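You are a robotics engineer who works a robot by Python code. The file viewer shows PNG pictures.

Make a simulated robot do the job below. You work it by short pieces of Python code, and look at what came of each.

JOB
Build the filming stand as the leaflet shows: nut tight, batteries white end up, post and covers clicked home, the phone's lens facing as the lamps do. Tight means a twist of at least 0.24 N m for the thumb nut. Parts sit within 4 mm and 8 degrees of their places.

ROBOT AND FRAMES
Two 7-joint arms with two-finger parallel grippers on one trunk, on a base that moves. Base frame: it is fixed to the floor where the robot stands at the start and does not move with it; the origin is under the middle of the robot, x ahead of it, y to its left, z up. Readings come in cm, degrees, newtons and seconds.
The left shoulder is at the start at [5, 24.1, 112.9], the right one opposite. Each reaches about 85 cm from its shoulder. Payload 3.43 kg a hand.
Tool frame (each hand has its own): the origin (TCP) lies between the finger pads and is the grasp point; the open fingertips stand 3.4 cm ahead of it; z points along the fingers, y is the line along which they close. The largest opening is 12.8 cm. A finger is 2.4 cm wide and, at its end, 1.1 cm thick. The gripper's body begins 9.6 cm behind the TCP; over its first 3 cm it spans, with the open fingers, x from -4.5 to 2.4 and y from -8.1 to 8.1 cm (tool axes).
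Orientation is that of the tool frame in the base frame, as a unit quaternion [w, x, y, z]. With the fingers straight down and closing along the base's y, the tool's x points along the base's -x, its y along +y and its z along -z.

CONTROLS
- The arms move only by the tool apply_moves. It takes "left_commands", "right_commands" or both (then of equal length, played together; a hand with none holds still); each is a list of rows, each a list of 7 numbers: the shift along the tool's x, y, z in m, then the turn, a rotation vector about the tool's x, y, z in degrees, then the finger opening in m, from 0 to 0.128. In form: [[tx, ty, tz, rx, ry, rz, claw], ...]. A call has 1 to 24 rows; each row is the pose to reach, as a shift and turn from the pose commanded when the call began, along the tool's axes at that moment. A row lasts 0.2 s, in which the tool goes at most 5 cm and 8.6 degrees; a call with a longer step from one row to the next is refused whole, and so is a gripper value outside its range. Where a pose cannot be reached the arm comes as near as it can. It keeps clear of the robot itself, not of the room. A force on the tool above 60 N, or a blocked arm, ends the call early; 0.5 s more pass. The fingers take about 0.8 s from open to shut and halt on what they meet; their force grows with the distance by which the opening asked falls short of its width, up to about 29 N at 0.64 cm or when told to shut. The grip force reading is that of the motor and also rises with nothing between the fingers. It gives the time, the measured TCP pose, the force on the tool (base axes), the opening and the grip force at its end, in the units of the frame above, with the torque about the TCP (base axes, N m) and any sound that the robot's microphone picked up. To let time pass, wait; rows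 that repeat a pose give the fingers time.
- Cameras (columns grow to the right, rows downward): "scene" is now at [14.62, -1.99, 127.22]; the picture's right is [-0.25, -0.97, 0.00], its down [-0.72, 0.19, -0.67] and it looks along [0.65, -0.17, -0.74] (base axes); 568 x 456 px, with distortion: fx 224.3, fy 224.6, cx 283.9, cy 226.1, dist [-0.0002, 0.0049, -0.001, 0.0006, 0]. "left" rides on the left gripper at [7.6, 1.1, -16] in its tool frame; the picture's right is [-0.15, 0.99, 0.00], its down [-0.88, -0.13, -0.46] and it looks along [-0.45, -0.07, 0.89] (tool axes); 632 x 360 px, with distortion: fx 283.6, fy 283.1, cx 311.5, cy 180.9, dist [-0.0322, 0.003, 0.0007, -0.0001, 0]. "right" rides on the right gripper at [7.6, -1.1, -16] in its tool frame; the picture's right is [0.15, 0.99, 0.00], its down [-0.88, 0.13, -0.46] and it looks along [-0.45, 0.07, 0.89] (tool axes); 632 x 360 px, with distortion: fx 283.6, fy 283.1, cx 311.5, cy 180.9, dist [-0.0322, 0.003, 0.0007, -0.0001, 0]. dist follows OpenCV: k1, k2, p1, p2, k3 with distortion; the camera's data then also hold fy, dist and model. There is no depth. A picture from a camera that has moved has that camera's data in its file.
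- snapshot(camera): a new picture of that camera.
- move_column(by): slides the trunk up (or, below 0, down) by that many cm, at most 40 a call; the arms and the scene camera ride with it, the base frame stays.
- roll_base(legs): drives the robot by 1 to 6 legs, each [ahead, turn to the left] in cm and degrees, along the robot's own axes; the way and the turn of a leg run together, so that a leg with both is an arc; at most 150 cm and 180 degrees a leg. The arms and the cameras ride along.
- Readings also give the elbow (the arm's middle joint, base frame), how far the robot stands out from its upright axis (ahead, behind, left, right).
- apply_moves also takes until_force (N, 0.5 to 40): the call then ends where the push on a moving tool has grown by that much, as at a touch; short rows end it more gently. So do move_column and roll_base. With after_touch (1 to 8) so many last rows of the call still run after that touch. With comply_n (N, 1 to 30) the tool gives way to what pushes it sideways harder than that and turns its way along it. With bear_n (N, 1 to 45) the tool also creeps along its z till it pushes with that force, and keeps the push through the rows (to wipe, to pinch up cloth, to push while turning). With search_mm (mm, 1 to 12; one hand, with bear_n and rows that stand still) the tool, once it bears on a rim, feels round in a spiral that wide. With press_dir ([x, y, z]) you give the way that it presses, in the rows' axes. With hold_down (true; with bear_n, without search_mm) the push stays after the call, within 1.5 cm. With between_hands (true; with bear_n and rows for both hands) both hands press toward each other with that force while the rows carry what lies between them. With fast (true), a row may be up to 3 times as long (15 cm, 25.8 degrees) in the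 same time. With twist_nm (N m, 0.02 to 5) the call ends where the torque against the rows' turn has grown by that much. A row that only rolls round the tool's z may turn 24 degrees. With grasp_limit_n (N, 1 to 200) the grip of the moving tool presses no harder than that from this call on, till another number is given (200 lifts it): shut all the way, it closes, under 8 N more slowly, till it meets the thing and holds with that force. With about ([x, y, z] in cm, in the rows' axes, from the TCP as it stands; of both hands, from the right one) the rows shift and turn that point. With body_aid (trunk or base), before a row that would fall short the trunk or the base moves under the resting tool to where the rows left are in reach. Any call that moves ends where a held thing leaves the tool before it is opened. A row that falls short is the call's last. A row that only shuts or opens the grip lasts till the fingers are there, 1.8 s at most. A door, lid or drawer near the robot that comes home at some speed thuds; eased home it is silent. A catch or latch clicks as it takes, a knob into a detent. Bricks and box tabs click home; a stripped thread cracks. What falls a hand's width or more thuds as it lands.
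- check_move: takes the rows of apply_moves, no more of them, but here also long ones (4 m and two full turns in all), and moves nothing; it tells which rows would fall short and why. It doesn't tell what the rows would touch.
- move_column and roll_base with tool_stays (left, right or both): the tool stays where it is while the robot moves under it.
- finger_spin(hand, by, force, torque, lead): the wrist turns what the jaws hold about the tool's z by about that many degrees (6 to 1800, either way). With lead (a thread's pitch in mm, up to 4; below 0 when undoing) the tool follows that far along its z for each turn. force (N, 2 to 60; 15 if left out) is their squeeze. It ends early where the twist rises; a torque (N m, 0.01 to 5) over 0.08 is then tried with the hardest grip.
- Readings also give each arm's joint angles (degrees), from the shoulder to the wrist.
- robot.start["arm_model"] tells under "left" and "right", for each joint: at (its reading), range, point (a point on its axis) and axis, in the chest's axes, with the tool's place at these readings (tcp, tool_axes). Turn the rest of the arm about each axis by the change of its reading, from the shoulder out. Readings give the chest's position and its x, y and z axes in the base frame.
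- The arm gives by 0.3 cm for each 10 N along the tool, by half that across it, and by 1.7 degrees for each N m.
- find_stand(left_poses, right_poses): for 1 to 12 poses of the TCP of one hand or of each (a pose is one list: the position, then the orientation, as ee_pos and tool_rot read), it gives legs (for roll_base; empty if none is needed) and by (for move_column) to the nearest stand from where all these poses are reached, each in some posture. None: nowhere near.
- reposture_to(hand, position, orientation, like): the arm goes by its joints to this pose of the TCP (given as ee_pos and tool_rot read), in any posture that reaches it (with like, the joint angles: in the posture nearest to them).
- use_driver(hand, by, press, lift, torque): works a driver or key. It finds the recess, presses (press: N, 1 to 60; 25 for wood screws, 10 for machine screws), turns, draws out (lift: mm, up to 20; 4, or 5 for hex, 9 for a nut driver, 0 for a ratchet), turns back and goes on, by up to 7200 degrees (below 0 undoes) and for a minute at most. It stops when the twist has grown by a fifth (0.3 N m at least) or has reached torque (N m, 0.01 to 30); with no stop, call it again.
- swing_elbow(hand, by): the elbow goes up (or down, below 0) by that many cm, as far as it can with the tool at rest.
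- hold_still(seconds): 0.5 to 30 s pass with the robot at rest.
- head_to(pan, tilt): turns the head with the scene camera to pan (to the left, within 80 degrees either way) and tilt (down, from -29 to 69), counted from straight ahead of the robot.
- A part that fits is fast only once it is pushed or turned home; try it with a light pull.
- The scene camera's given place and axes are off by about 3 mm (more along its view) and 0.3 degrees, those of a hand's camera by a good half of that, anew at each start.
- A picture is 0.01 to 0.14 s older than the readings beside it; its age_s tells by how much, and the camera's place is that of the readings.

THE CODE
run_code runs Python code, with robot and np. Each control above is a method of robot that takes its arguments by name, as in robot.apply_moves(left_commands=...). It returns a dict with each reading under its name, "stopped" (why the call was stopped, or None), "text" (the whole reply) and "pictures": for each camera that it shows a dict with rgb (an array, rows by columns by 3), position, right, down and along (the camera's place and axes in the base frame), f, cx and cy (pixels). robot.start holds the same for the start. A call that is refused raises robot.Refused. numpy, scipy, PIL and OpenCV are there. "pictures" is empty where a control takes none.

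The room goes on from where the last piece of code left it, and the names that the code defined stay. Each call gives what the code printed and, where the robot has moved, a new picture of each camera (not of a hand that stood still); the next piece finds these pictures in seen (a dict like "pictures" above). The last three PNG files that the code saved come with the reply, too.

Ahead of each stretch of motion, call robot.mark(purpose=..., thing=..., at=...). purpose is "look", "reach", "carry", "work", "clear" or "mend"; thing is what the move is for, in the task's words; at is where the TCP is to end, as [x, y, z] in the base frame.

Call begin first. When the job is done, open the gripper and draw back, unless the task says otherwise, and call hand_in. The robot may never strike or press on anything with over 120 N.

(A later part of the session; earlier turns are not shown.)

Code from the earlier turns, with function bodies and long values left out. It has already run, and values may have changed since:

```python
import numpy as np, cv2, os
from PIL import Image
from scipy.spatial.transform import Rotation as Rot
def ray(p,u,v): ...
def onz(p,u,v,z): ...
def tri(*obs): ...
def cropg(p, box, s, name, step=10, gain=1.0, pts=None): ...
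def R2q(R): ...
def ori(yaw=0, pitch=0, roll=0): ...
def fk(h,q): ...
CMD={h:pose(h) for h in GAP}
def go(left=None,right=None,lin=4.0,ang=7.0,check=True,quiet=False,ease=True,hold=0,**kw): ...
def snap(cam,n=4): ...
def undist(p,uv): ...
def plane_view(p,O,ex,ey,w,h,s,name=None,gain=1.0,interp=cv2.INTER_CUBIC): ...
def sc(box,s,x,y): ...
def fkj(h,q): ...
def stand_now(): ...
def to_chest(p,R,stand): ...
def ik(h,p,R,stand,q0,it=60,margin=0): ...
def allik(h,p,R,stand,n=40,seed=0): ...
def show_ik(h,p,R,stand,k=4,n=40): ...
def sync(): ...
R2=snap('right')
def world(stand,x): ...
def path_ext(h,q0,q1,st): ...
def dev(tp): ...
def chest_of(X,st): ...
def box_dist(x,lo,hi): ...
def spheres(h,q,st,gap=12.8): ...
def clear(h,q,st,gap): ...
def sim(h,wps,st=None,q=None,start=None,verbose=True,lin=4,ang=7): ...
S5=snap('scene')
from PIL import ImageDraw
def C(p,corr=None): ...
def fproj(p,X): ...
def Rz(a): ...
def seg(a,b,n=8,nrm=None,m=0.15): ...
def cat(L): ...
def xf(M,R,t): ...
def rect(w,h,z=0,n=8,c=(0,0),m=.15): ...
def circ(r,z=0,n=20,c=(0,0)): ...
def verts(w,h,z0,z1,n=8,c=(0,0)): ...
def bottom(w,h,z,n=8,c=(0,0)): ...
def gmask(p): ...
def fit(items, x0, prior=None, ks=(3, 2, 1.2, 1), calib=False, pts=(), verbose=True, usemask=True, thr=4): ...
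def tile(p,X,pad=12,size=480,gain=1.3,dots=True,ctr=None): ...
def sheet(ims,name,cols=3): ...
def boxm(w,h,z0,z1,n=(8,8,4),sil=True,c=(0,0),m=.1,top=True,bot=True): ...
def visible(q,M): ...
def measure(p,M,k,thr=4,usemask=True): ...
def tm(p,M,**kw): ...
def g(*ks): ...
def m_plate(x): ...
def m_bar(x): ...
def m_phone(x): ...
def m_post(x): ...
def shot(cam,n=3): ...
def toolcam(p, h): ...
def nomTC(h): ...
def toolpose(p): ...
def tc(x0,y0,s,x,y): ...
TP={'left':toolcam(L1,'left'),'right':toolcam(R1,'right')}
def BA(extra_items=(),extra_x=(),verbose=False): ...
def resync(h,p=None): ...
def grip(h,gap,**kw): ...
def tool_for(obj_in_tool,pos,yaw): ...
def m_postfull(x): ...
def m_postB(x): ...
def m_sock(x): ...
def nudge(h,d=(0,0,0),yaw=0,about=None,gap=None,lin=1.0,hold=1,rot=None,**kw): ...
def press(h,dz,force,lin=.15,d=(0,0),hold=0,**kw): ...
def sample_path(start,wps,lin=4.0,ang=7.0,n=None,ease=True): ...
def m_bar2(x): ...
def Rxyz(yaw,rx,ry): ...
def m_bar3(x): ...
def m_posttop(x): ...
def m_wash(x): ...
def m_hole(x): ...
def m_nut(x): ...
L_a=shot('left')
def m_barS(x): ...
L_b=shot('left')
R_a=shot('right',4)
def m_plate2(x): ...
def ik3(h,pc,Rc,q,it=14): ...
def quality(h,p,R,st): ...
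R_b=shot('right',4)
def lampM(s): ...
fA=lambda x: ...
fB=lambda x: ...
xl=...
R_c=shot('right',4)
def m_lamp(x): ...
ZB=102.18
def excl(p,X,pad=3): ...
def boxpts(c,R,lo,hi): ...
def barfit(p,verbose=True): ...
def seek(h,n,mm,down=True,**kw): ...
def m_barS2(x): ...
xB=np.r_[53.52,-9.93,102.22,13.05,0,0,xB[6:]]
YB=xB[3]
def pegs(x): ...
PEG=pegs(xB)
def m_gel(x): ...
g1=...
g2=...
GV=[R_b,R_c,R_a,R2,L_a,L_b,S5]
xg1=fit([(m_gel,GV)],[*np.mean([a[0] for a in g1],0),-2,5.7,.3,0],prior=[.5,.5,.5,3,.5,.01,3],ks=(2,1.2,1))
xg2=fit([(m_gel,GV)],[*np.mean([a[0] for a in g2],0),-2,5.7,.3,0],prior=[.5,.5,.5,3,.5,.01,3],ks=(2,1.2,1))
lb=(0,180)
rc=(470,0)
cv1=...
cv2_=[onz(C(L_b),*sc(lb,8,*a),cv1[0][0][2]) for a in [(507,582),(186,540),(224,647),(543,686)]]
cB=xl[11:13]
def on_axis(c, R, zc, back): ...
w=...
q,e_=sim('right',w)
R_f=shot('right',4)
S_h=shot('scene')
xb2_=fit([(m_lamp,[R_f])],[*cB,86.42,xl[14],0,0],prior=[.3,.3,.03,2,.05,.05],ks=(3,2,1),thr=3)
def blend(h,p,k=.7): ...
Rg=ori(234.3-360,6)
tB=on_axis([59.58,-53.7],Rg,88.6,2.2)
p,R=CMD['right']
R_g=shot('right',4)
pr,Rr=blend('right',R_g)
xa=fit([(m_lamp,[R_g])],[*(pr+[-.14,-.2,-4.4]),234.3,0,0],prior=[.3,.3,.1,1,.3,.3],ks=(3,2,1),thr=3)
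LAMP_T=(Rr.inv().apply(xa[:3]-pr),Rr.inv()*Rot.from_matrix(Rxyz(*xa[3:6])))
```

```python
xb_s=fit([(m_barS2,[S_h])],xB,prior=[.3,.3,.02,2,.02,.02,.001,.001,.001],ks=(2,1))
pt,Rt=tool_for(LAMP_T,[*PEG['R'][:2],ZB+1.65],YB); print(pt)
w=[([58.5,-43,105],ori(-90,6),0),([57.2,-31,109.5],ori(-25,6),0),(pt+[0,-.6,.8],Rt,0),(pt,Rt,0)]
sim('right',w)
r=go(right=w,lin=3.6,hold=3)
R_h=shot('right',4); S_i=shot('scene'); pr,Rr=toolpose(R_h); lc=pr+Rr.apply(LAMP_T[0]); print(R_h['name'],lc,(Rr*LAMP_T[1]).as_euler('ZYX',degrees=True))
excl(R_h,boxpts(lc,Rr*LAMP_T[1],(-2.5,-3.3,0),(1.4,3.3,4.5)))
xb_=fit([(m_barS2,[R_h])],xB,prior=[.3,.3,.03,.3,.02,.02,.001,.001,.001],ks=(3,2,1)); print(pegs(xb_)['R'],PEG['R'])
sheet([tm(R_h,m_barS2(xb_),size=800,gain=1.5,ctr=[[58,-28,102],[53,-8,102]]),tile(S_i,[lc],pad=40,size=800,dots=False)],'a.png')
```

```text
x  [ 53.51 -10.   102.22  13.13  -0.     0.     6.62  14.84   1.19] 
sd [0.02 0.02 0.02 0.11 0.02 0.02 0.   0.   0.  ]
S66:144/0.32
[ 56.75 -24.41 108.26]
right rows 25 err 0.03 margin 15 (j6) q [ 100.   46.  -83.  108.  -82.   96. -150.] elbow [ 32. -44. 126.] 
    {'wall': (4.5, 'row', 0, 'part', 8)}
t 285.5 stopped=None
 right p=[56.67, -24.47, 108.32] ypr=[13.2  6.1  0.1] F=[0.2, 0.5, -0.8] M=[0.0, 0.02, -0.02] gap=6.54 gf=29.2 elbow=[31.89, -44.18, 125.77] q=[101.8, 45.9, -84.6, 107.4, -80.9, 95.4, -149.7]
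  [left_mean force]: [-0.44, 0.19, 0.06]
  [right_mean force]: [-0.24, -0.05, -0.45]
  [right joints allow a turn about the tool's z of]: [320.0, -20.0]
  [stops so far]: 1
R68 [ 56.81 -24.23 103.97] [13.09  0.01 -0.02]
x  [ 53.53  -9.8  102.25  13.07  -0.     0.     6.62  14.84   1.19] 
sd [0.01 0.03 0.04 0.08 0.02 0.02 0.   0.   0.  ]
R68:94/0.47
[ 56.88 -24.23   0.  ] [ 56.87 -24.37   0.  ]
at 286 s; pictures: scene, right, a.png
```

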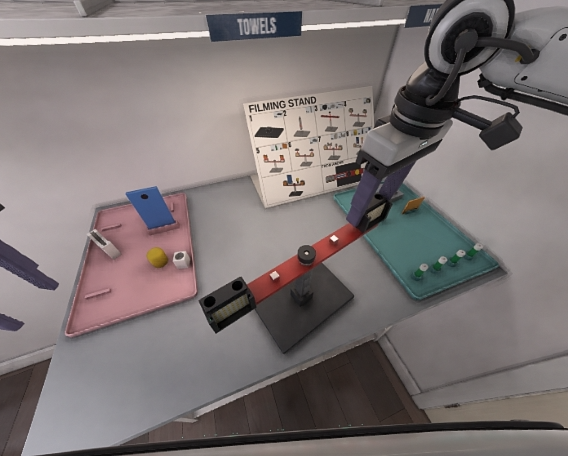

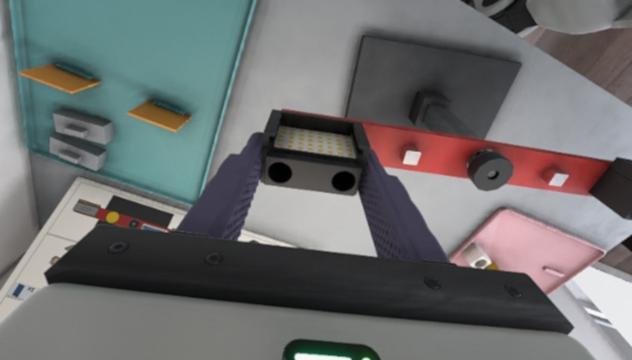

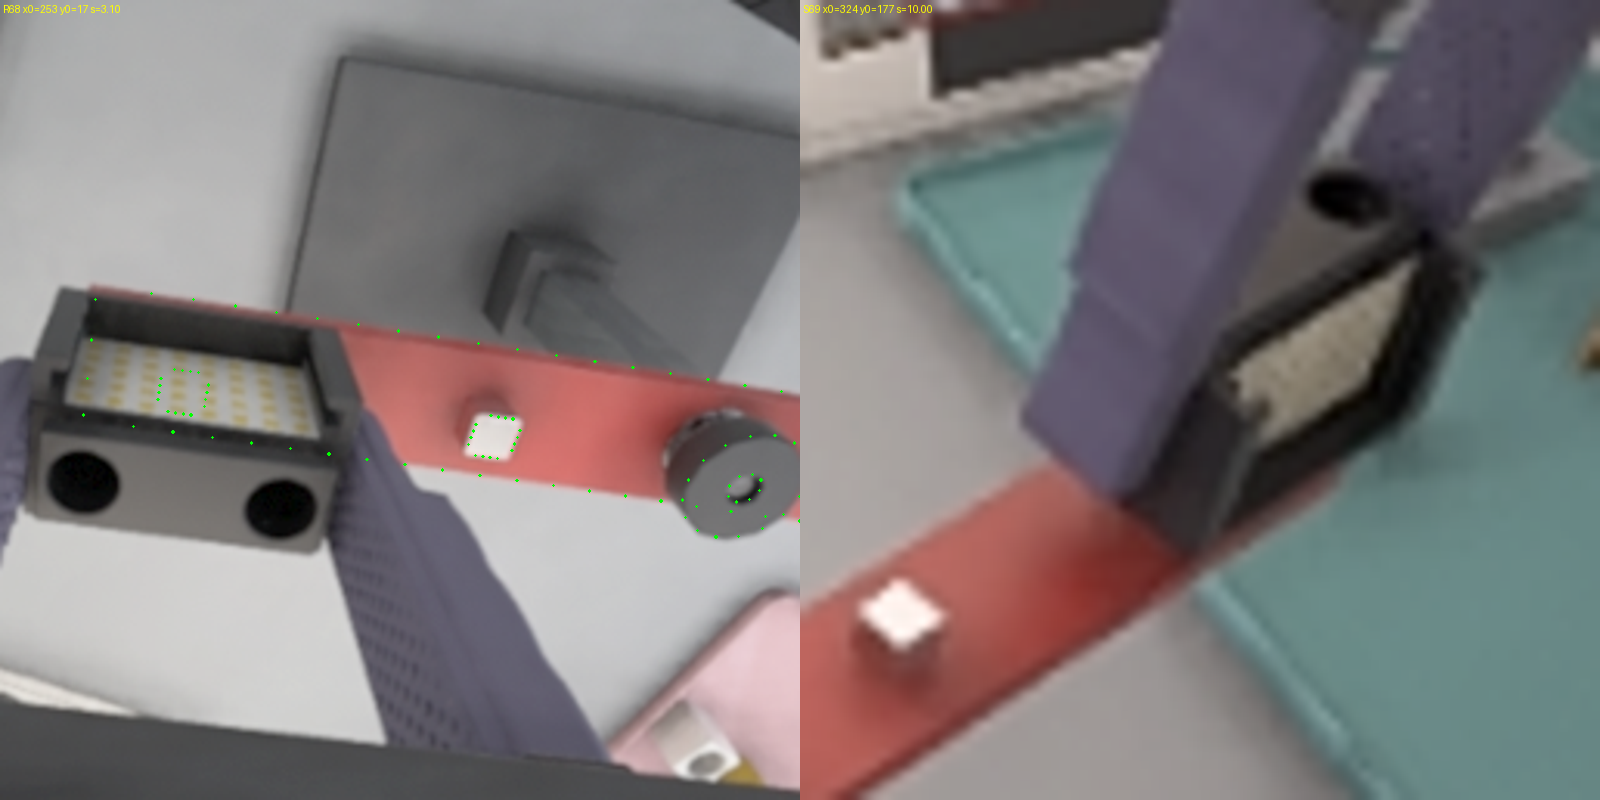

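```python
CMD['right']=(pr,Rr)
robot.mark(purpose='work',thing='second lamp',at=[56.8,-24.3,106.6])
r=press('right',-2.3,7,lin=.3,d=(.04,-.02))
R_i=shot('right',4); pr,Rr=toolpose(R_i); lc=pr+Rr.apply(LAMP_T[0]); print(R_i['name'],lc)
```

```text
t 287.6 stopped=stopped in row 8 (right hand): the force on the tool changed by as much as was asked; the commanded pose now lies on the row's line, as far along as the tool got
 right p=[56.78, -24.44, 106.75] ypr=[13.2  6.1  0.1] F=[0.7, -0.4, 1.0] M=[0.06, -0.03, -0.01] gap=6.54 gf=28.9 elbow=[31.47, -44.14, 125.03] q=[99.9, 46.4, -85.2, 108.3, -82.7, 93.8, -149.6]
  [right joints allow a turn about the tool's z of]: [320.0, -20.0]
  [stops so far]: 1
  [stopped in row 8 (right hand)]: the force on the tool changed by as much as was asked; the commanded pose now lies on the row's line, as far along as the tool got
R70 [ 56.8  -24.27 102.32]
at 288 s; pictures: scene, right
```

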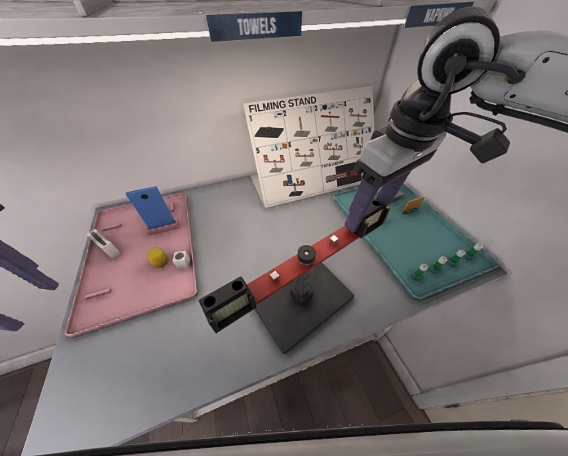

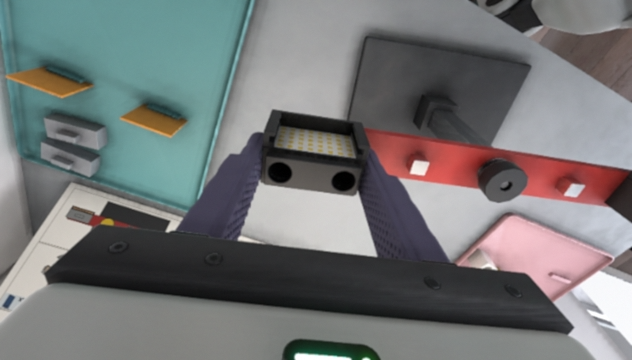

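```python
CMD['right']=(pr,Rr)
r=press('right',-.7,11,lin=.12,quiet=True)
p_=shot('right',1); pr,Rr=toolpose(p_); print(pr+Rr.apply(LAMP_T[0])); CMD['right']=(pr,Rr)
r=go(right=(pr+[0,0,.2],Rr,0),lin=.1,hold=3,check=False)
p_=shot('right',1); pr,Rr=toolpose(p_); print(pr+Rr.apply(LAMP_T[0]))
```

```text
t 289.6 stopped=stopped in row 6 (right hand): the force on the tool changed by as much as was asked; the commanded pose now lies on the row's line, as far along as the tool got
 right p=[56.77, -24.42, 106.74] ypr=[13.2  6.4  0.2] F=[-0.1, -0.2, 0.8] M=[-0.03, -0.01, 0.02] gap=6.54 gf=29.2 elbow=[31.32, -44.04, 124.96] q=[99.8, 46.5, -85.0, 108.4, -82.8, 93.7, -149.6]
  [right joints allow a turn about the tool's z of]: [320.0, -20.0]
  [stops so far]: 1
  [stopped in row 6 (right hand)]: the force on the tool changed by as much as was asked; the commanded pose now lies on the row's line, as far along as the tool got
[ 56.88 -24.29 102.26]
t 290.8 stopped=None
 right p=[56.73, -24.41, 106.77] ypr=[13.2  6.4  0.2] F=[2.4, -0.8, -1.3] M=[-0.03, -0.14, 0.01] gap=6.54 gf=28.9 elbow=[31.42, -43.84, 125.15] q=[99.8, 46.7, -85.0, 108.7, -82.8, 93.7, -149.4]
  [left_mean force]: [0.01, -0.13, -0.04]
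  [right_mean force]: [2.71, -0.43, -1.81]
  [right joints allow a turn about the tool's z of]: [320.0, -20.0]
  [stops so far]: 1
[ 56.85 -24.41 102.34]
at 291 s; pictures: scene
```

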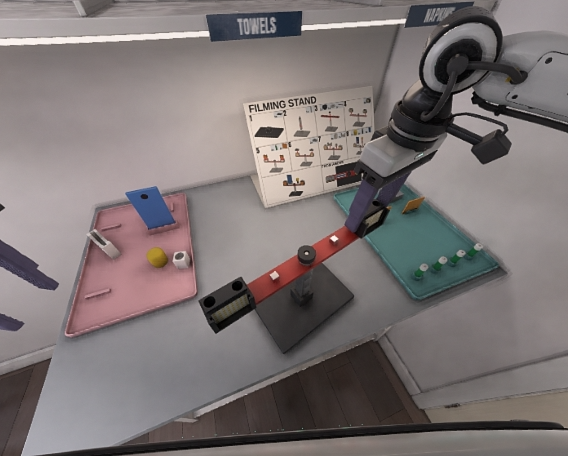

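```python
def lampview(p,x,z,name=None,s=110,gain=2.0):
    R=Rxyz(*x[3:6]); O=np.array(x[:3])+R@[1.8,3.8,z]
    a=plane_view(C(p),O,R@[0,-1,0],R@[-1,0,0],7.6,4.8,s,gain=gain); im=Image.fromarray(a); d=ImageDraw.Draw(im)
    for X in np.arange(-3,1.8,.5): y=(1.8-X)*s; d.line([(0,y),(12,y)],fill=(255,255,0)); d.text((14,y-5),'%.1f'%X,fill=(255,255,0))
    for Y in np.arange(-3.5,3.6,.5): xx=(3.8-Y)*s; d.line([(xx,0),(xx,10)],fill=(255,255,0)); d.text((xx-8,12),'%.1f'%Y,fill=(255,255,0))
    if name: im.save(name)
    return im
pr_,Rr_=toolpose(R_c)
xaA=fit([(m_lamp,[R_c])],[56.68,-39.64,92.59,17.62,0,0],prior=[.3,.3,.1,1,.3,.3],ks=(1,),thr=3,verbose=False)
xLA=fit([(m_lamp,[S_h,S_i])],[*PEG['L'][:2],102.25,12.6,0,0],prior=[.3,.3,.03,2,.1,.1],ks=(3,2,1),thr=3)
sheet([lampview(R_g,xa,3.88),lampview(R_c,xaA,3.88),lampview(S_i,xLA,3.88),lampview(R_f,xb2_,3.88)],'a.png',cols=2)
```

```text
x  [ 50.15   4.45 102.25  12.42   0.    -0.  ] 
sd [0.02 0.01 0.03 0.31 0.1  0.1 ]
S66:60/0.13 S69:60/0.12
at 291 s; pictures: a.png
```

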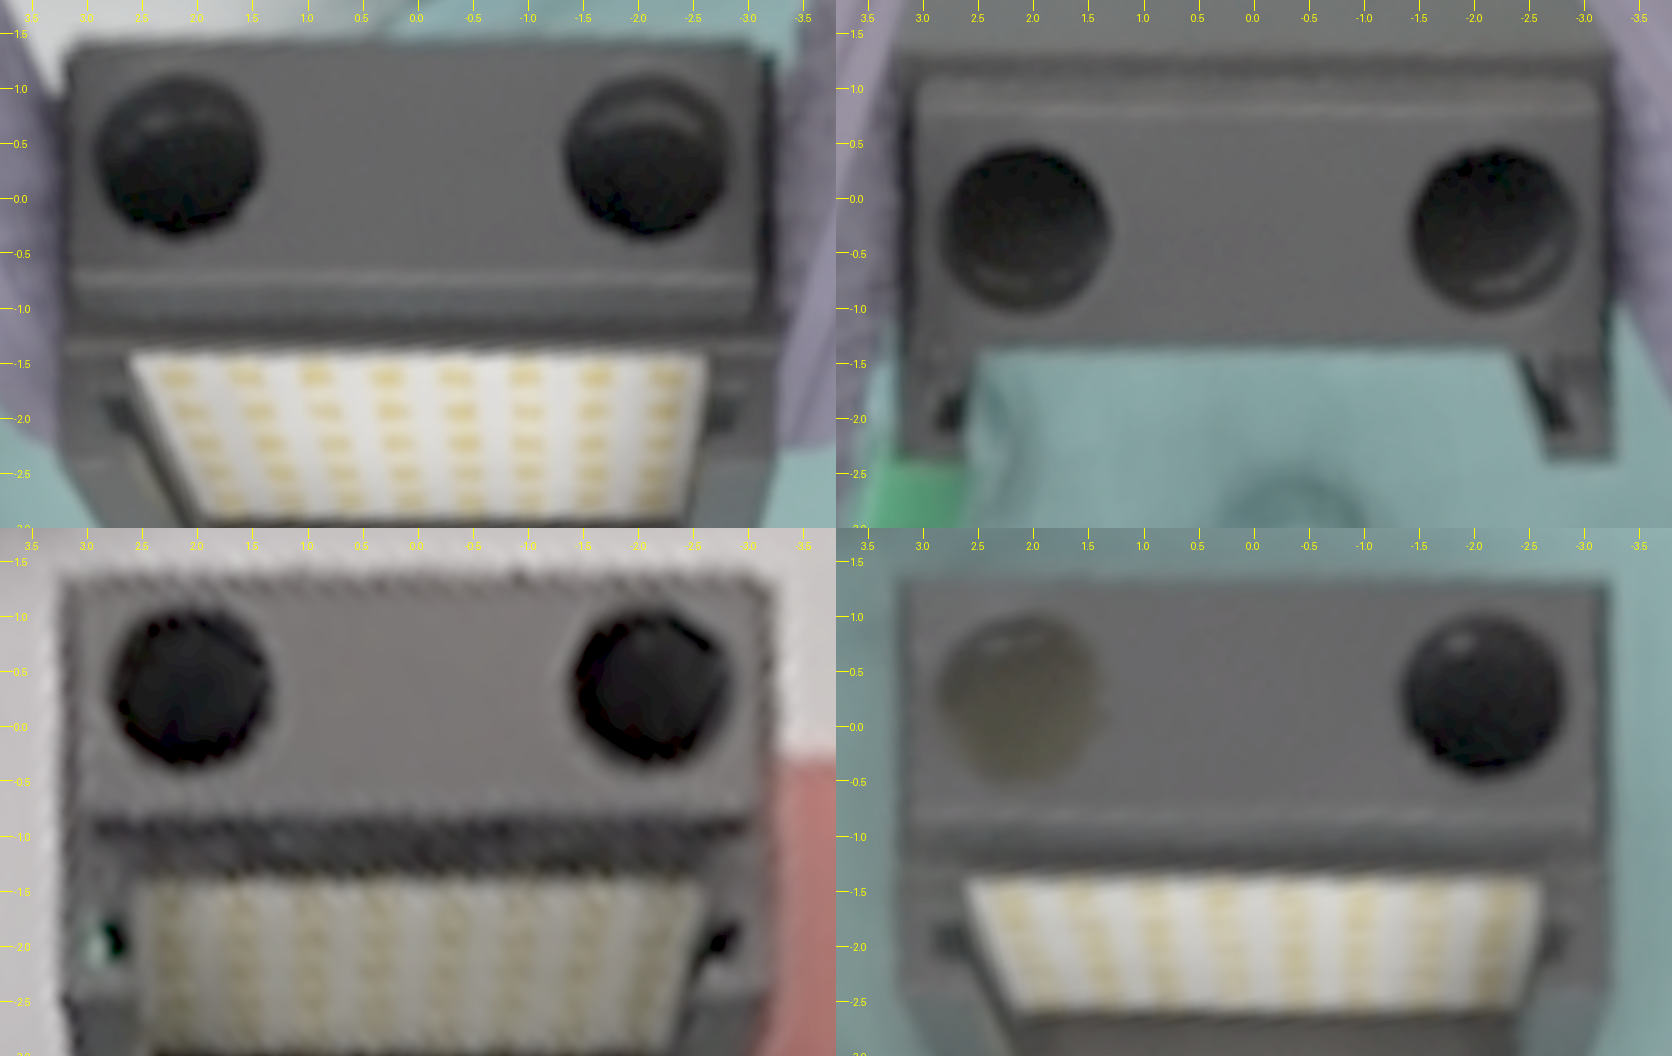

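```python
p,R=CMD['right']
robot.mark(purpose='clear',thing='second lamp',at=[56.7,-24.4,111.5])
r=grip('right',8)
R_j=shot('right',4); blend('right',R_j,1); p,R=CMD['right']
xLB=fit([(m_lamp,[R_j])],[*PEG['R'][:2],102.25,13,0,0],prior=[.3,.3,.03,2,.1,.1],ks=(3,2,1),thr=3)
robot.mark(purpose='reach',thing='orange filter',at=[66.7,-41.3,94.2])
Rg=ori(-91.6,0); G1=np.array([66.72,-41.27,91.8]); G2=np.array([66.35,-53.25,91.8])
w=[(p+[0,0,4.8],R,8),([60,-32,110.5],ori(-35,3),1.8),([65.5,-39.5,103],ori(-80,0),1.8),([*G1[:2],97.5],Rg,1.8),([*G1[:2],96.2],Rg,1.8)]
sim('right',w)
r=go(right=w,lin=3.6,hold=3)
R_k=shot('right',4); S_j=shot('scene'); pr,Rr=blend('right',R_k); print(R_k['name'],pr)
def m_geltop(x): return xf(cat([rect(x[4],5.65,0,10,m=.08)]),Rz(x[3]),x[:3])
R_k['mask']=np.zeros((360,632),bool)
xg=fit([(m_geltop,[R_k])],[*G1,-1.6,.3],prior=[.3,.3,.03,2,.03],ks=(3,2,1))
sheet([tm(R_k,m_geltop(xg),size=800,pad=30)],'a.png')
```

```text
t 291.7 stopped=None
 right p=[56.53, -24.38, 106.88] ypr=[13.1  6.   0.6] F=[-0.7, -0.1, -0.2] M=[0.06, 0.0, 0.0] gap=8.07 gf=0.1 elbow=[31.3, -44.15, 125.04] q=[99.8, 46.6, -84.9, 108.4, -82.3, 94.0, -149.5]
  [left_mean force]: [0.04, -0.11, -0.14]
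  [right_mean force]: [1.41, -0.32, -0.45]
  [right joints allow a turn about the tool's z of]: [320.0, -20.0]
  [stops so far]: 1
x  [ 56.7  -24.37 102.29  13.03  -0.01  -0.01] 
sd [0.02 0.01 0.03 0.26 0.1  0.1 ]
R73:59/0.22
right rows 20 err 0.03 margin 14 (j6) q [ 91.  36. -95.  59. -87.  87. -85.] elbow [ 37. -41. 121.] 
    {'shelf': (8.4, 'row', 17, 'part', 4), 'wall': (8.7, 'row', 0, 'part', 0)}
t 296.5 stopped=None
 right p=[67.07, -41.49, 96.25] ypr=[-91.8   0.2   0.1] F=[0.0, -0.5, -0.2] M=[0.0, -0.03, 0.01] gap=1.82 gf=0.1 elbow=[36.91, -41.12, 121.15] q=[90.4, 35.4, -93.0, 57.7, -88.5, 87.8, -85.0]
  [left_mean force]: [0.01, 0.1, 0.05]
  [right_mean force]: [-0.08, 0.33, -0.1]
  [right joints allow a turn about the tool's z of]: [250.0, -80.0]
  [stops so far]: 1
R74 [ 66.91 -41.46  96.1 ]
x  [ 66.58 -41.33  91.82  -1.82   0.3 ] 
sd [0.01 0.01 0.03 0.31 0.01]
R74:40/0.16
at 297 s; pictures: scene, right, a.png
```

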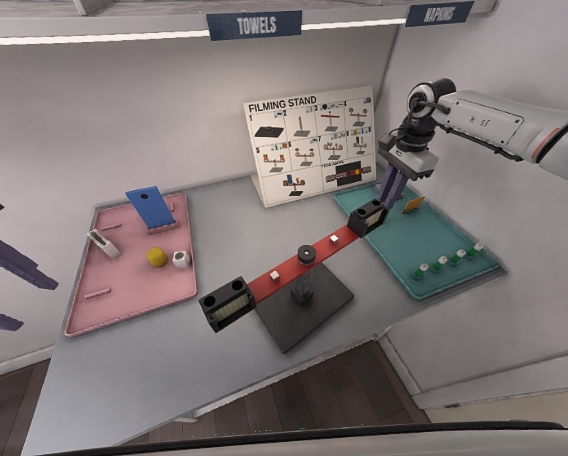

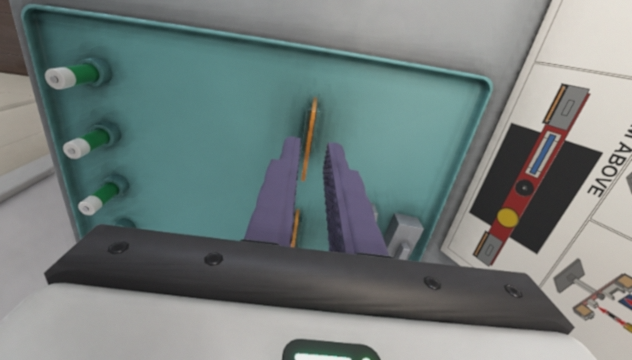

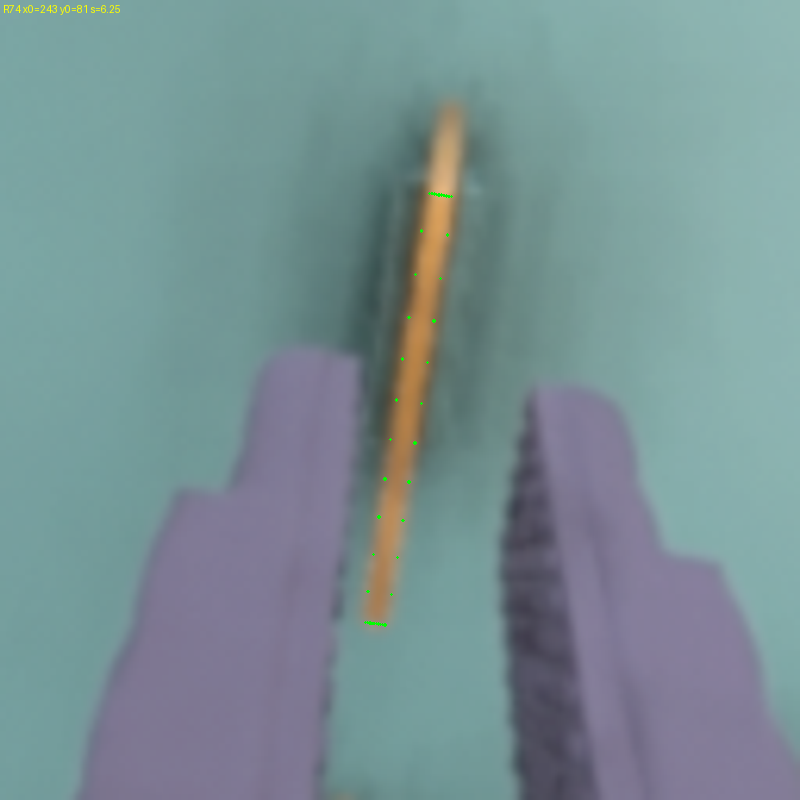

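```python
Rg=ori(-91.8,0)
r=go(right=[([66.63,-41.35,95.4],Rg,1.8),([66.63,-41.35,94.2],Rg,1.8)],lin=.8,hold=1,quiet=True)
p_=shot('right',1); print(toolpose(p_)[0])
r=grip('right',0,grasp_limit_n=20)
robot.mark(purpose='carry',thing='orange filter',at=[48.3,4,110.5])
p,R=CMD['right']
r=go(right=[(p+[0,0,2],R,0),(p+[-1,1,7],R,0)],lin=2.2,hold=2)
R_l=shot('right',4); S_k=shot('scene'); pr,Rr=blend('right',R_l); print(R_l['name'],pr)
cropg(R_l,(270,80,350,220),7,'a.png',gain=1.2)
```

```text
[ 66.81 -41.34  94.38]
t 299.3 stopped=None
 right p=[66.88, -41.37, 94.37] ypr=[-91.8   0.2   0.1] F=[0.1, 0.2, 0.3] M=[0.02, -0.02, -0.01] gap=0.19 gf=18.3 elbow=[36.86, -41.24, 120.15] q=[88.5, 35.7, -93.3, 58.2, -89.0, 85.8, -84.8]
  [left_mean force]: [0.07, -0.19, 0.02]
  [right_mean force]: [0.05, 0.06, 0.09]
  [right joints allow a turn about the tool's z of]: [250.0, -80.0]
  [stops so far]: 1
t 300.6 stopped=None
 right p=[65.84, -40.36, 101.39] ypr=[-91.8   0.2   0.1] F=[-0.1, 0.6, -0.6] M=[0.0, -0.02, 0.04] gap=0.19 gf=17.7 elbow=[36.05, -41.83, 123.35] q=[96.7, 37.7, -94.2, 63.4, -85.4, 92.3, -81.7]
  [left_mean force]: [0.09, 0.11, 0.08]
  [right_mean force]: [0.44, 0.28, 0.24]
  [right joints allow a turn about the tool's z of]: [250.0, -90.0]
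  [stops so far]: 1
R77 [ 65.76 -40.39 101.23]
at 301 s; pictures: scene, right, a.png
```

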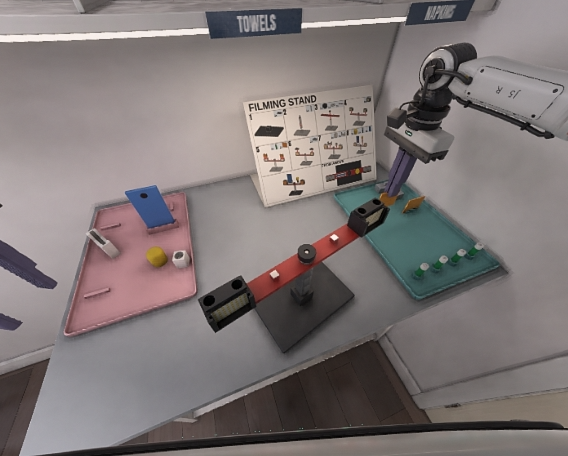

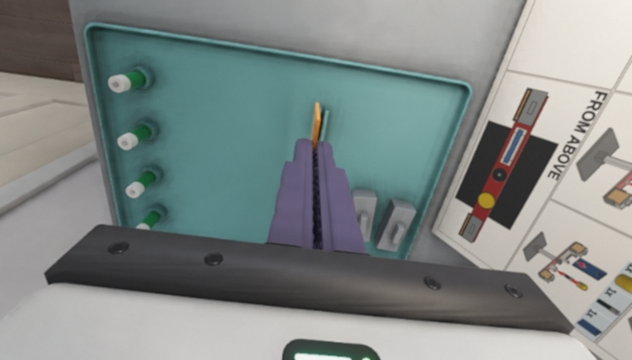

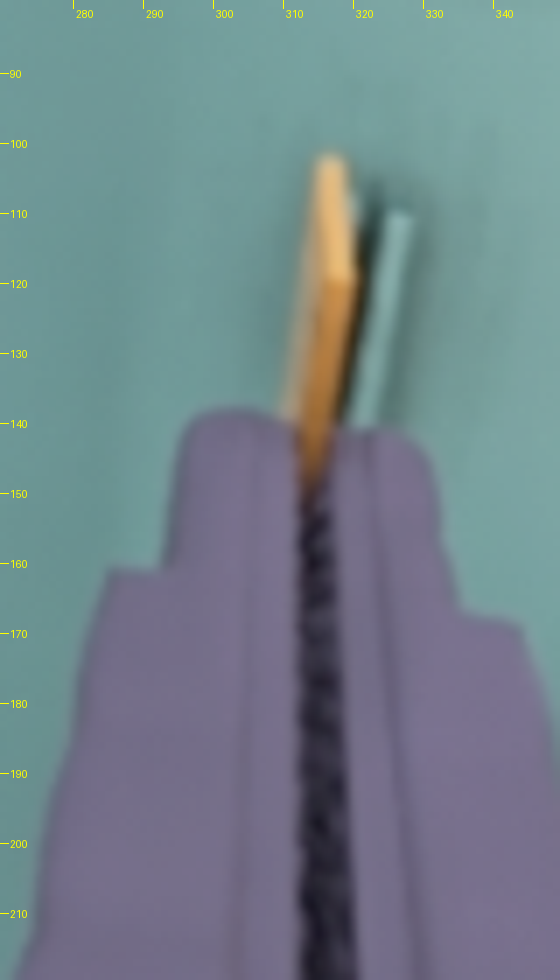

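```python
def tool_pt(p,u,v,z):
    o,d=ray(C(TP[p['cam']]),u,v); return o+d*(z-o[2])/d[2]
gt=tool_pt(R_l,318.2,119.7,2.56); gb=tool_pt(R_l,316.7,101.8,7.96); print(gt,gb)
GEL_T=(np.array([gb[0]-2.83,gb[1],7.96]),ori(-90,0).inv())
xLA=fit([(m_lamp,[S_j,S_k])],xLA,prior=[.3,.3,.03,2,.1,.1],ks=(2,1),thr=3)
def lamp_pt(x,X,Y,Z): return np.array(x[:3])+Rz(x[3])@[X,Y,Z]
pt,Rt=tool_for(GEL_T,lamp_pt(xLA,-1.94,0,4.25),xLA[3]); print(pt)
w=[([64.5,-34,111],ori(-88,0),0),([57,-12,115.5],ori(-80,0),0),(pt+[.3,-2,1.6],Rt,0),(pt,Rt,0)]
sim('right',w)
r=go(right=w,lin=3.6,hold=3)
R_m=shot('right',4); S_l=shot('scene'); pr,Rr=toolpose(R_m); gc=pr+Rr.apply(GEL_T[0]); print(R_m['name'],gc,(Rr*GEL_T[1]).as_euler('ZYX',degrees=True))
excl(R_m,boxpts(gc,Rr*GEL_T[1],(-.15,-2.83,0),(.15,2.83,5.4)),pad=2)
xr=fit([(m_lamp,[R_m])],xLA,prior=[.3,.3,.03,1,.1,.1],ks=(3,2,1),thr=3); print(lamp_pt(xr,-1.94,0,3.88))
sheet([tm(R_m,m_lamp(xr),size=800,gain=1.8),tile(S_l,[gc],pad=35,size=800,dots=False,gain=1.6)],'a.png')
```

```text
[2.89 0.03 2.56] [2.97 0.   7.96]
x  [ 50.16   4.45 102.25  12.53   0.01  -0.01] 
sd [0.02 0.01 0.03 0.32 0.1  0.1 ]
S75:60/0.11 S78:53/0.15
[ 48.29   3.89 114.46]
right rows 17 err 0.00 margin 11 (j6) q [117.   3. -81. 103. -61.  93. -19.] elbow [ 43. -26. 135.] 
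    {'shelf': (7.5, 'row', 4, 'part', 8), 'wall': (11.1, 'row', 0, 'part', 0)}
t 305.2 stopped=None
 right p=[48.24, 4.02, 114.51] ypr=[-77.2   0.1   0.1] F=[1.2, 0.1, 0.1] M=[-0.03, 0.01, -0.03] gap=0.19 gf=17.8 elbow=[42.88, -25.48, 136.38] q=[119.6, 3.5, -83.0, 103.5, -59.3, 90.9, -19.7]
  [left_mean force]: [-0.19, 0.21, -0.19]
  [right_mean force]: [-0.24, 0.33, -0.12]
  [right joints allow a turn about the tool's z of]: [180.0, -160.0]
  [stops so far]: 1
R79 [ 48.02   4.09 106.46] [12.72 -0.12  0.03]
x  [ 50.12   4.4  102.25  12.47  -0.     0.01] 
sd [0.02 0.01 0.03 0.62 0.09 0.1 ]
R79:25/0.12
[ 48.23   3.98 106.13]
at 305 s; pictures: scene, right, a.png
```

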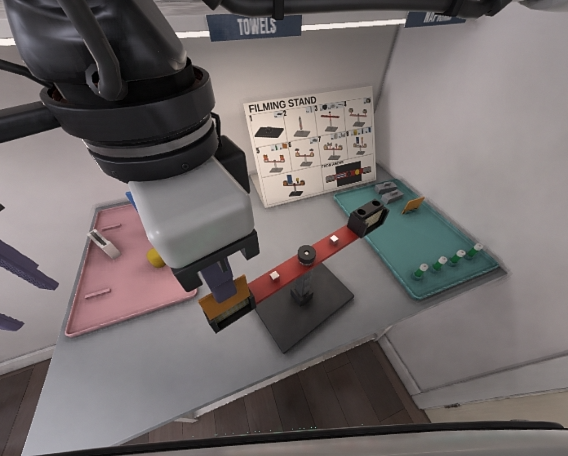

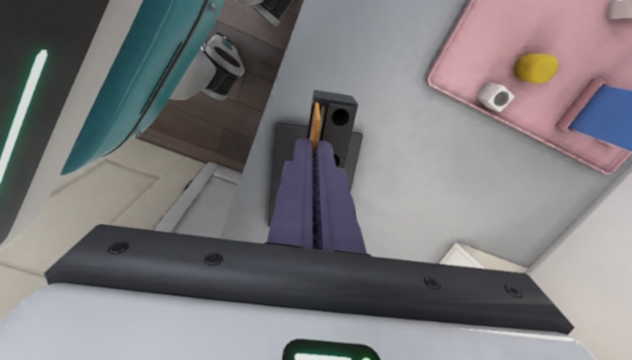

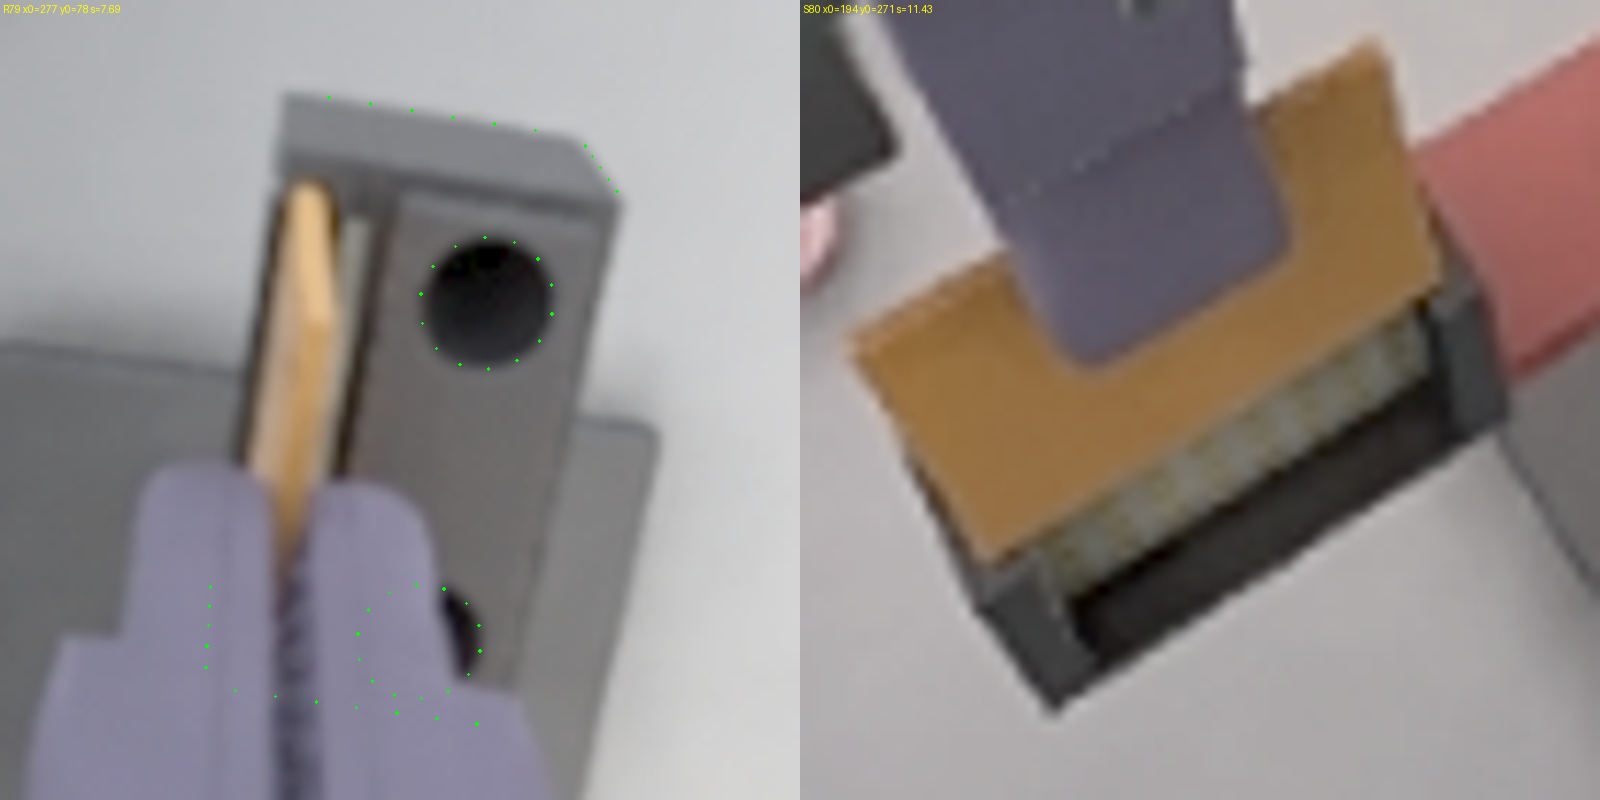

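```python
def in_lamp(x,P): return Rz(x[3]).T@(np.array(P)-x[:3])
def m_gelfull(x): return xf(boxm(.3,5.65,0,5.4,(0,10,8)),Rxyz(x[3],x[4],x[5]),x[:3])
xgs=fit([(m_gelfull,[S_l])],[*gc,12.7,0,0],prior=[.3,.3,.02,.5,.5,.3],ks=(3,2,1))
print('scene',in_lamp(xLA,xgs[:3]),'hand',in_lamp(xr,gc))
cropg(R_m,(300,85,345,130),18,'a.png',gain=2.0,pts=fproj(C(R_m),[lamp_pt(xr,X,Y,3.88) for X in (-1.75,-2.13) for Y in (2.87,2.6)]+[lamp_pt(xr,-2.42,3.28,3.88),lamp_pt(xr,1.37,3.28,3.88),lamp_pt(xr,-2.42,3.28,0)]))
```

```text
x  [ 48.08   4.07 106.47  12.4    0.11  -0.22] 
sd [0.02 0.03 0.02 0.44 0.43 0.27]
S80:30/0.39
scene [-2.12  0.08  4.22] hand [-2.12  0.15  4.21]
at 305 s; pictures: a.png
```

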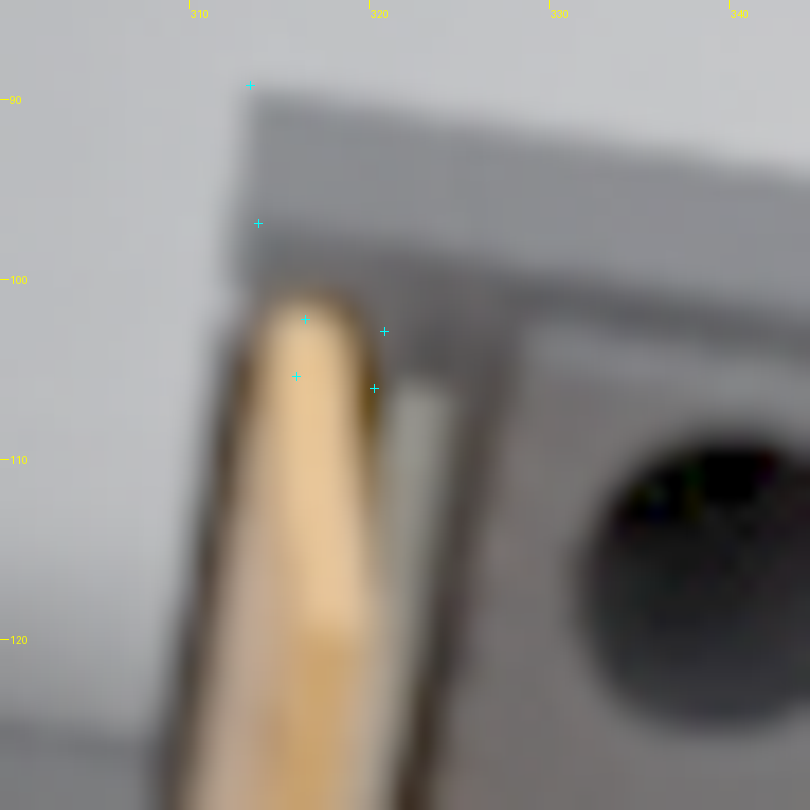

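```python
CMD['right']=(pr,Rr)
robot.mark(purpose='work',thing='orange filter',at=[48.3,3.9,110.6])
d=Rz(xLA[3])@[.14,-.09,-.15]
r=nudge('right',d,lin=.15,hold=3,quiet=True)
def gel_err(xL,verbose=False):
    p=shot('right',3); pr,Rr=toolpose(p); gc=pr+Rr.apply(GEL_T[0])
    excl(p,boxpts(gc,Rr*GEL_T[1],(-.15,-2.83,0),(.15,2.83,5.4)),pad=2)
    xr=fit([(m_lamp,[p])],xL,prior=[.3,.3,.02,.3,.05,.05],ks=(2,1),thr=3,verbose=verbose)
    e=in_lamp(xr,gc); print(p['name'],'gel in lamp',e,'yaw',(Rr*GEL_T[1]).as_euler('ZYX',degrees=True)[0]-xr[3]); CMD['right']=(pr,Rr); return e,p
e,p_=gel_err(xLA)
if abs(e[0]+1.94)<.08 and abs(e[1])<.09:
    r=press('right',-4.3,2.5,lin=.4)
    e,p_=gel_err(xLA)
```

```text
R81 gel in lamp [-1.88 -0.03  4.05] yaw 0.20569526207143163
t 307.4 stopped=stopped in row 3 (right hand): the force on the tool changed by as much as was asked; the commanded pose now lies on the row's line, as far along as the tool got
 right p=[48.38, 3.84, 113.86] ypr=[-77.2   0.1   0.1] F=[0.6, -0.1, -0.5] M=[0.01, -0.01, 0.01] gap=0.19 gf=17.4 elbow=[42.7, -25.63, 136.09] q=[119.1, 3.5, -83.5, 103.6, -60.0, 90.6, -19.9]
  [right joints allow a turn about the tool's z of]: [190.0, -160.0]
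  [stops so far]: 1
  [stopped in row 3 (right hand)]: the force on the tool changed by as much as was asked; the commanded pose now lies on the row's line, as far along as the tool got
R82 gel in lamp [-1.88  0.02  3.82] yaw 0.21810511264261123
at 307 s; pictures: scene, right
```

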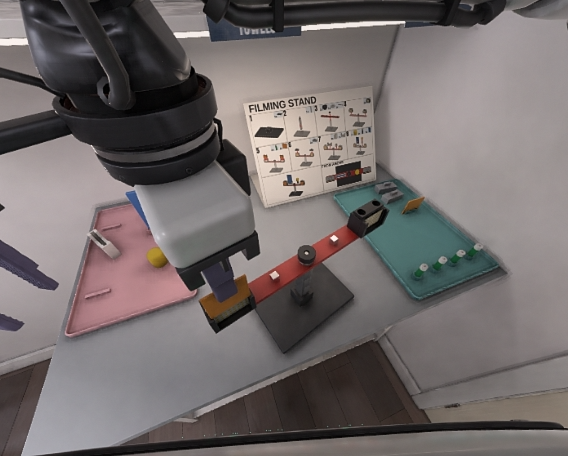

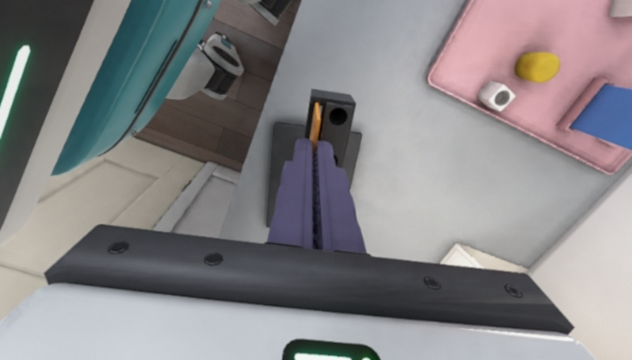

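```python
r=seek('right',3,2)
e,p_=gel_err(xLA); S_m=shot('scene')
sheet([tile(p_,[lamp_pt(xLA,-1,0,4)],pad=50,size=700,dots=False,gain=1.6),tile(S_m,[lamp_pt(xLA,-1,0,4)],pad=35,size=700,dots=False,gain=1.6)],'a.png')
```

```text
t 315.1 stopped=stopped in row 3 (right hand): it sank and bears again, or is held from two sides; the commanded pose is now the measured one
 right p=[48.42, 3.89, 110.67] ypr=[-77.2   0.1   0.1] F=[0.1, 0.4, 0.4] M=[0.02, 0.01, -0.02] gap=0.19 gf=17.7 elbow=[43.43, -25.66, 134.82] q=[116.2, 3.3, -86.5, 106.7, -63.6, 87.1, -18.2]
  [left_mean force]: [-0.04, 0.06, 0.06]
  [right_mean force]: [-0.16, 0.24, 0.55]
  [right joints allow a turn about the tool's z of]: [210.0, -160.0]
  [the right tool went since the first touch]: [0.01, 0.01, -3.42]
  [stops so far]: 1
  [stopped in row 3 (right hand)]: it sank and bears again, or is held from two sides; the commanded pose is now the measured one
R83 gel in lamp [-1.92  0.03  0.35] yaw 0.056524025951121715
at 315 s; pictures: scene, right, a.png
```

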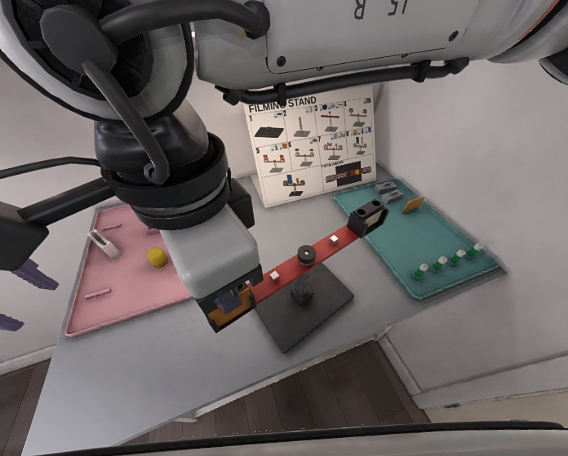

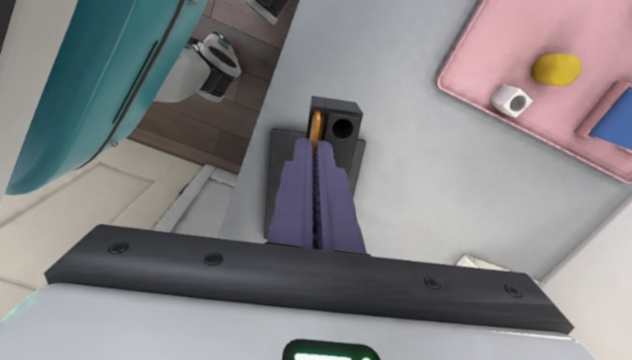

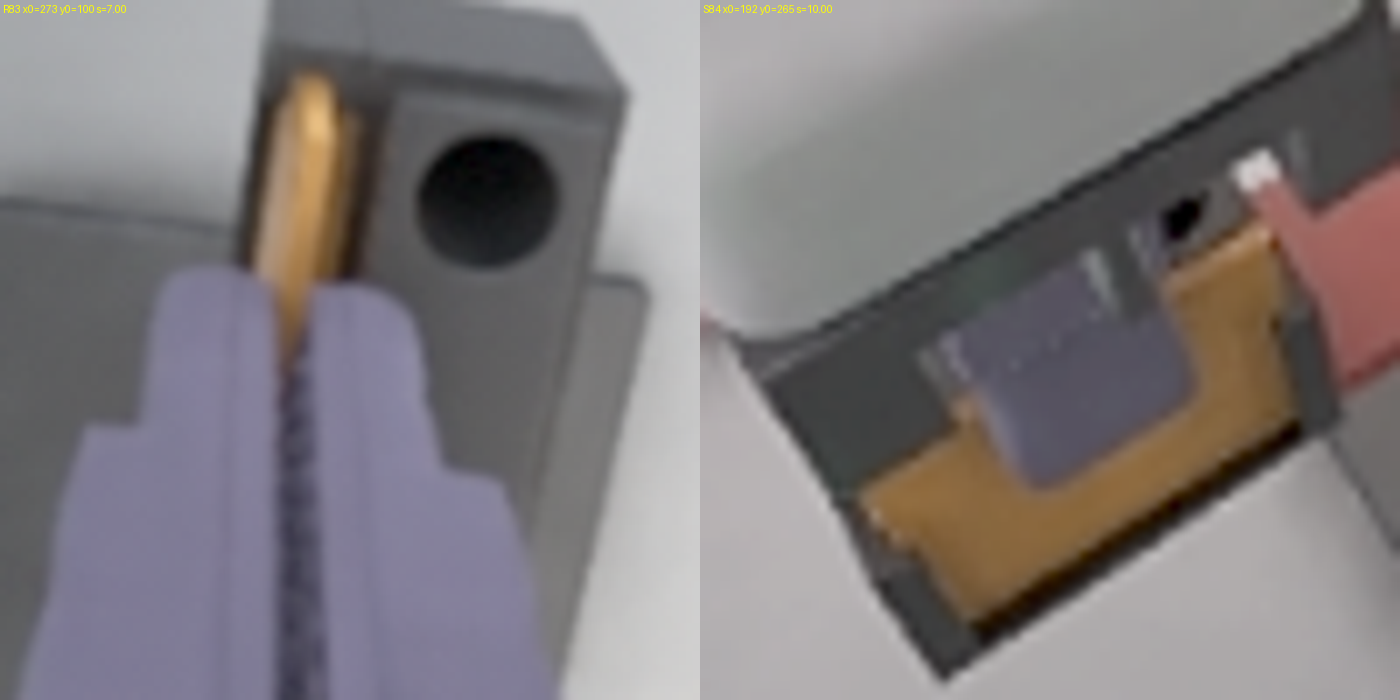

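```python
p,R=CMD['right']
robot.mark(purpose='clear',thing='orange filter',at=[48.4,3.9,113.5])
r=grip('right',1.8)
robot.mark(purpose='reach',thing='second orange filter',at=[66.3,-53.3,94.2])
Rg=ori(-91.8,0); G2=np.array([66.25,-53.25,91.8])
w=[(p+[0,0,2.8],R,1.8),([56,-13,114],ori(-80,0),1.8),([63,-36,108.5],ori(-88,0),1.8),([66,-51.5,99],Rg,1.8),([*G2[:2],96.2],Rg,1.8)]
sim('right',w)
r=go(right=w,lin=3.8,hold=3)
R_n=shot('right',4); S_n=shot('scene'); pr,Rr=blend('right',R_n,.9); print(R_n['name'],pr)
R_n['mask']=np.zeros((360,632),bool)
xg=fit([(m_geltop,[R_n])],[*G2,-1.6,.3],prior=[.3,.3,.03,2,.03],ks=(3,2,1))
sheet([tm(R_n,m_geltop(xg),size=700,pad=30),tile(S_n,[lamp_pt(xLA,-1,0,4)],pad=35,size=700,dots=False,gain=1.6)],'a.png')
```

```text
t 315.9 stopped=None
 right p=[48.41, 3.89, 110.67] ypr=[-77.2   0.1   0.1] F=[0.2, 0.3, 0.2] M=[-0.02, 0.01, 0.02] gap=1.81 gf=0.0 elbow=[43.43, -25.66, 134.82] q=[116.2, 3.3, -86.5, 106.7, -63.6, 87.1, -18.2]
  [left_mean force]: [-0.09, 0.0, -0.05]
  [right_mean force]: [-0.05, -0.07, 0.06]
  [right joints allow a turn about the tool's z of]: [210.0, -160.0]
  [stops so far]: 1
right rows 21 err 0.01 margin 14 (j4) q [  90.   25.  -97.   16.  -83.   88. -116.] elbow [ 41. -37. 121.] 
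    {'shelf': (8.6, 'row', 17, 'part', 4), 'wall': (2.1, 'row', 20, 'part', 9)}
t 321.7 stopped=None
 right p=[66.45, -53.41, 96.25] ypr=[-91.3  -0.    0.2] F=[0.4, -0.1, -0.1] M=[-0.02, 0.05, 0.01] gap=1.81 gf=0.1 elbow=[41.73, -36.02, 120.68] q=[89.5, 22.8, -95.7, 10.9, -84.2, 88.3, -119.6]
  [left_mean force]: [0.32, -0.11, 0.25]
  [right_mean force]: [-0.05, -0.47, -0.15]
  [right joints allow a turn about the tool's z of]: [290.0, -50.0]
  [stops so far]: 1
R85 [ 66.38 -53.19  96.25]
x  [ 66.16 -53.23  91.8   -2.01   0.35] 
sd [0.01 0.01 0.03 0.33 0.02]
R85:40/0.23
at 322 s; pictures: scene, right, a.png
```

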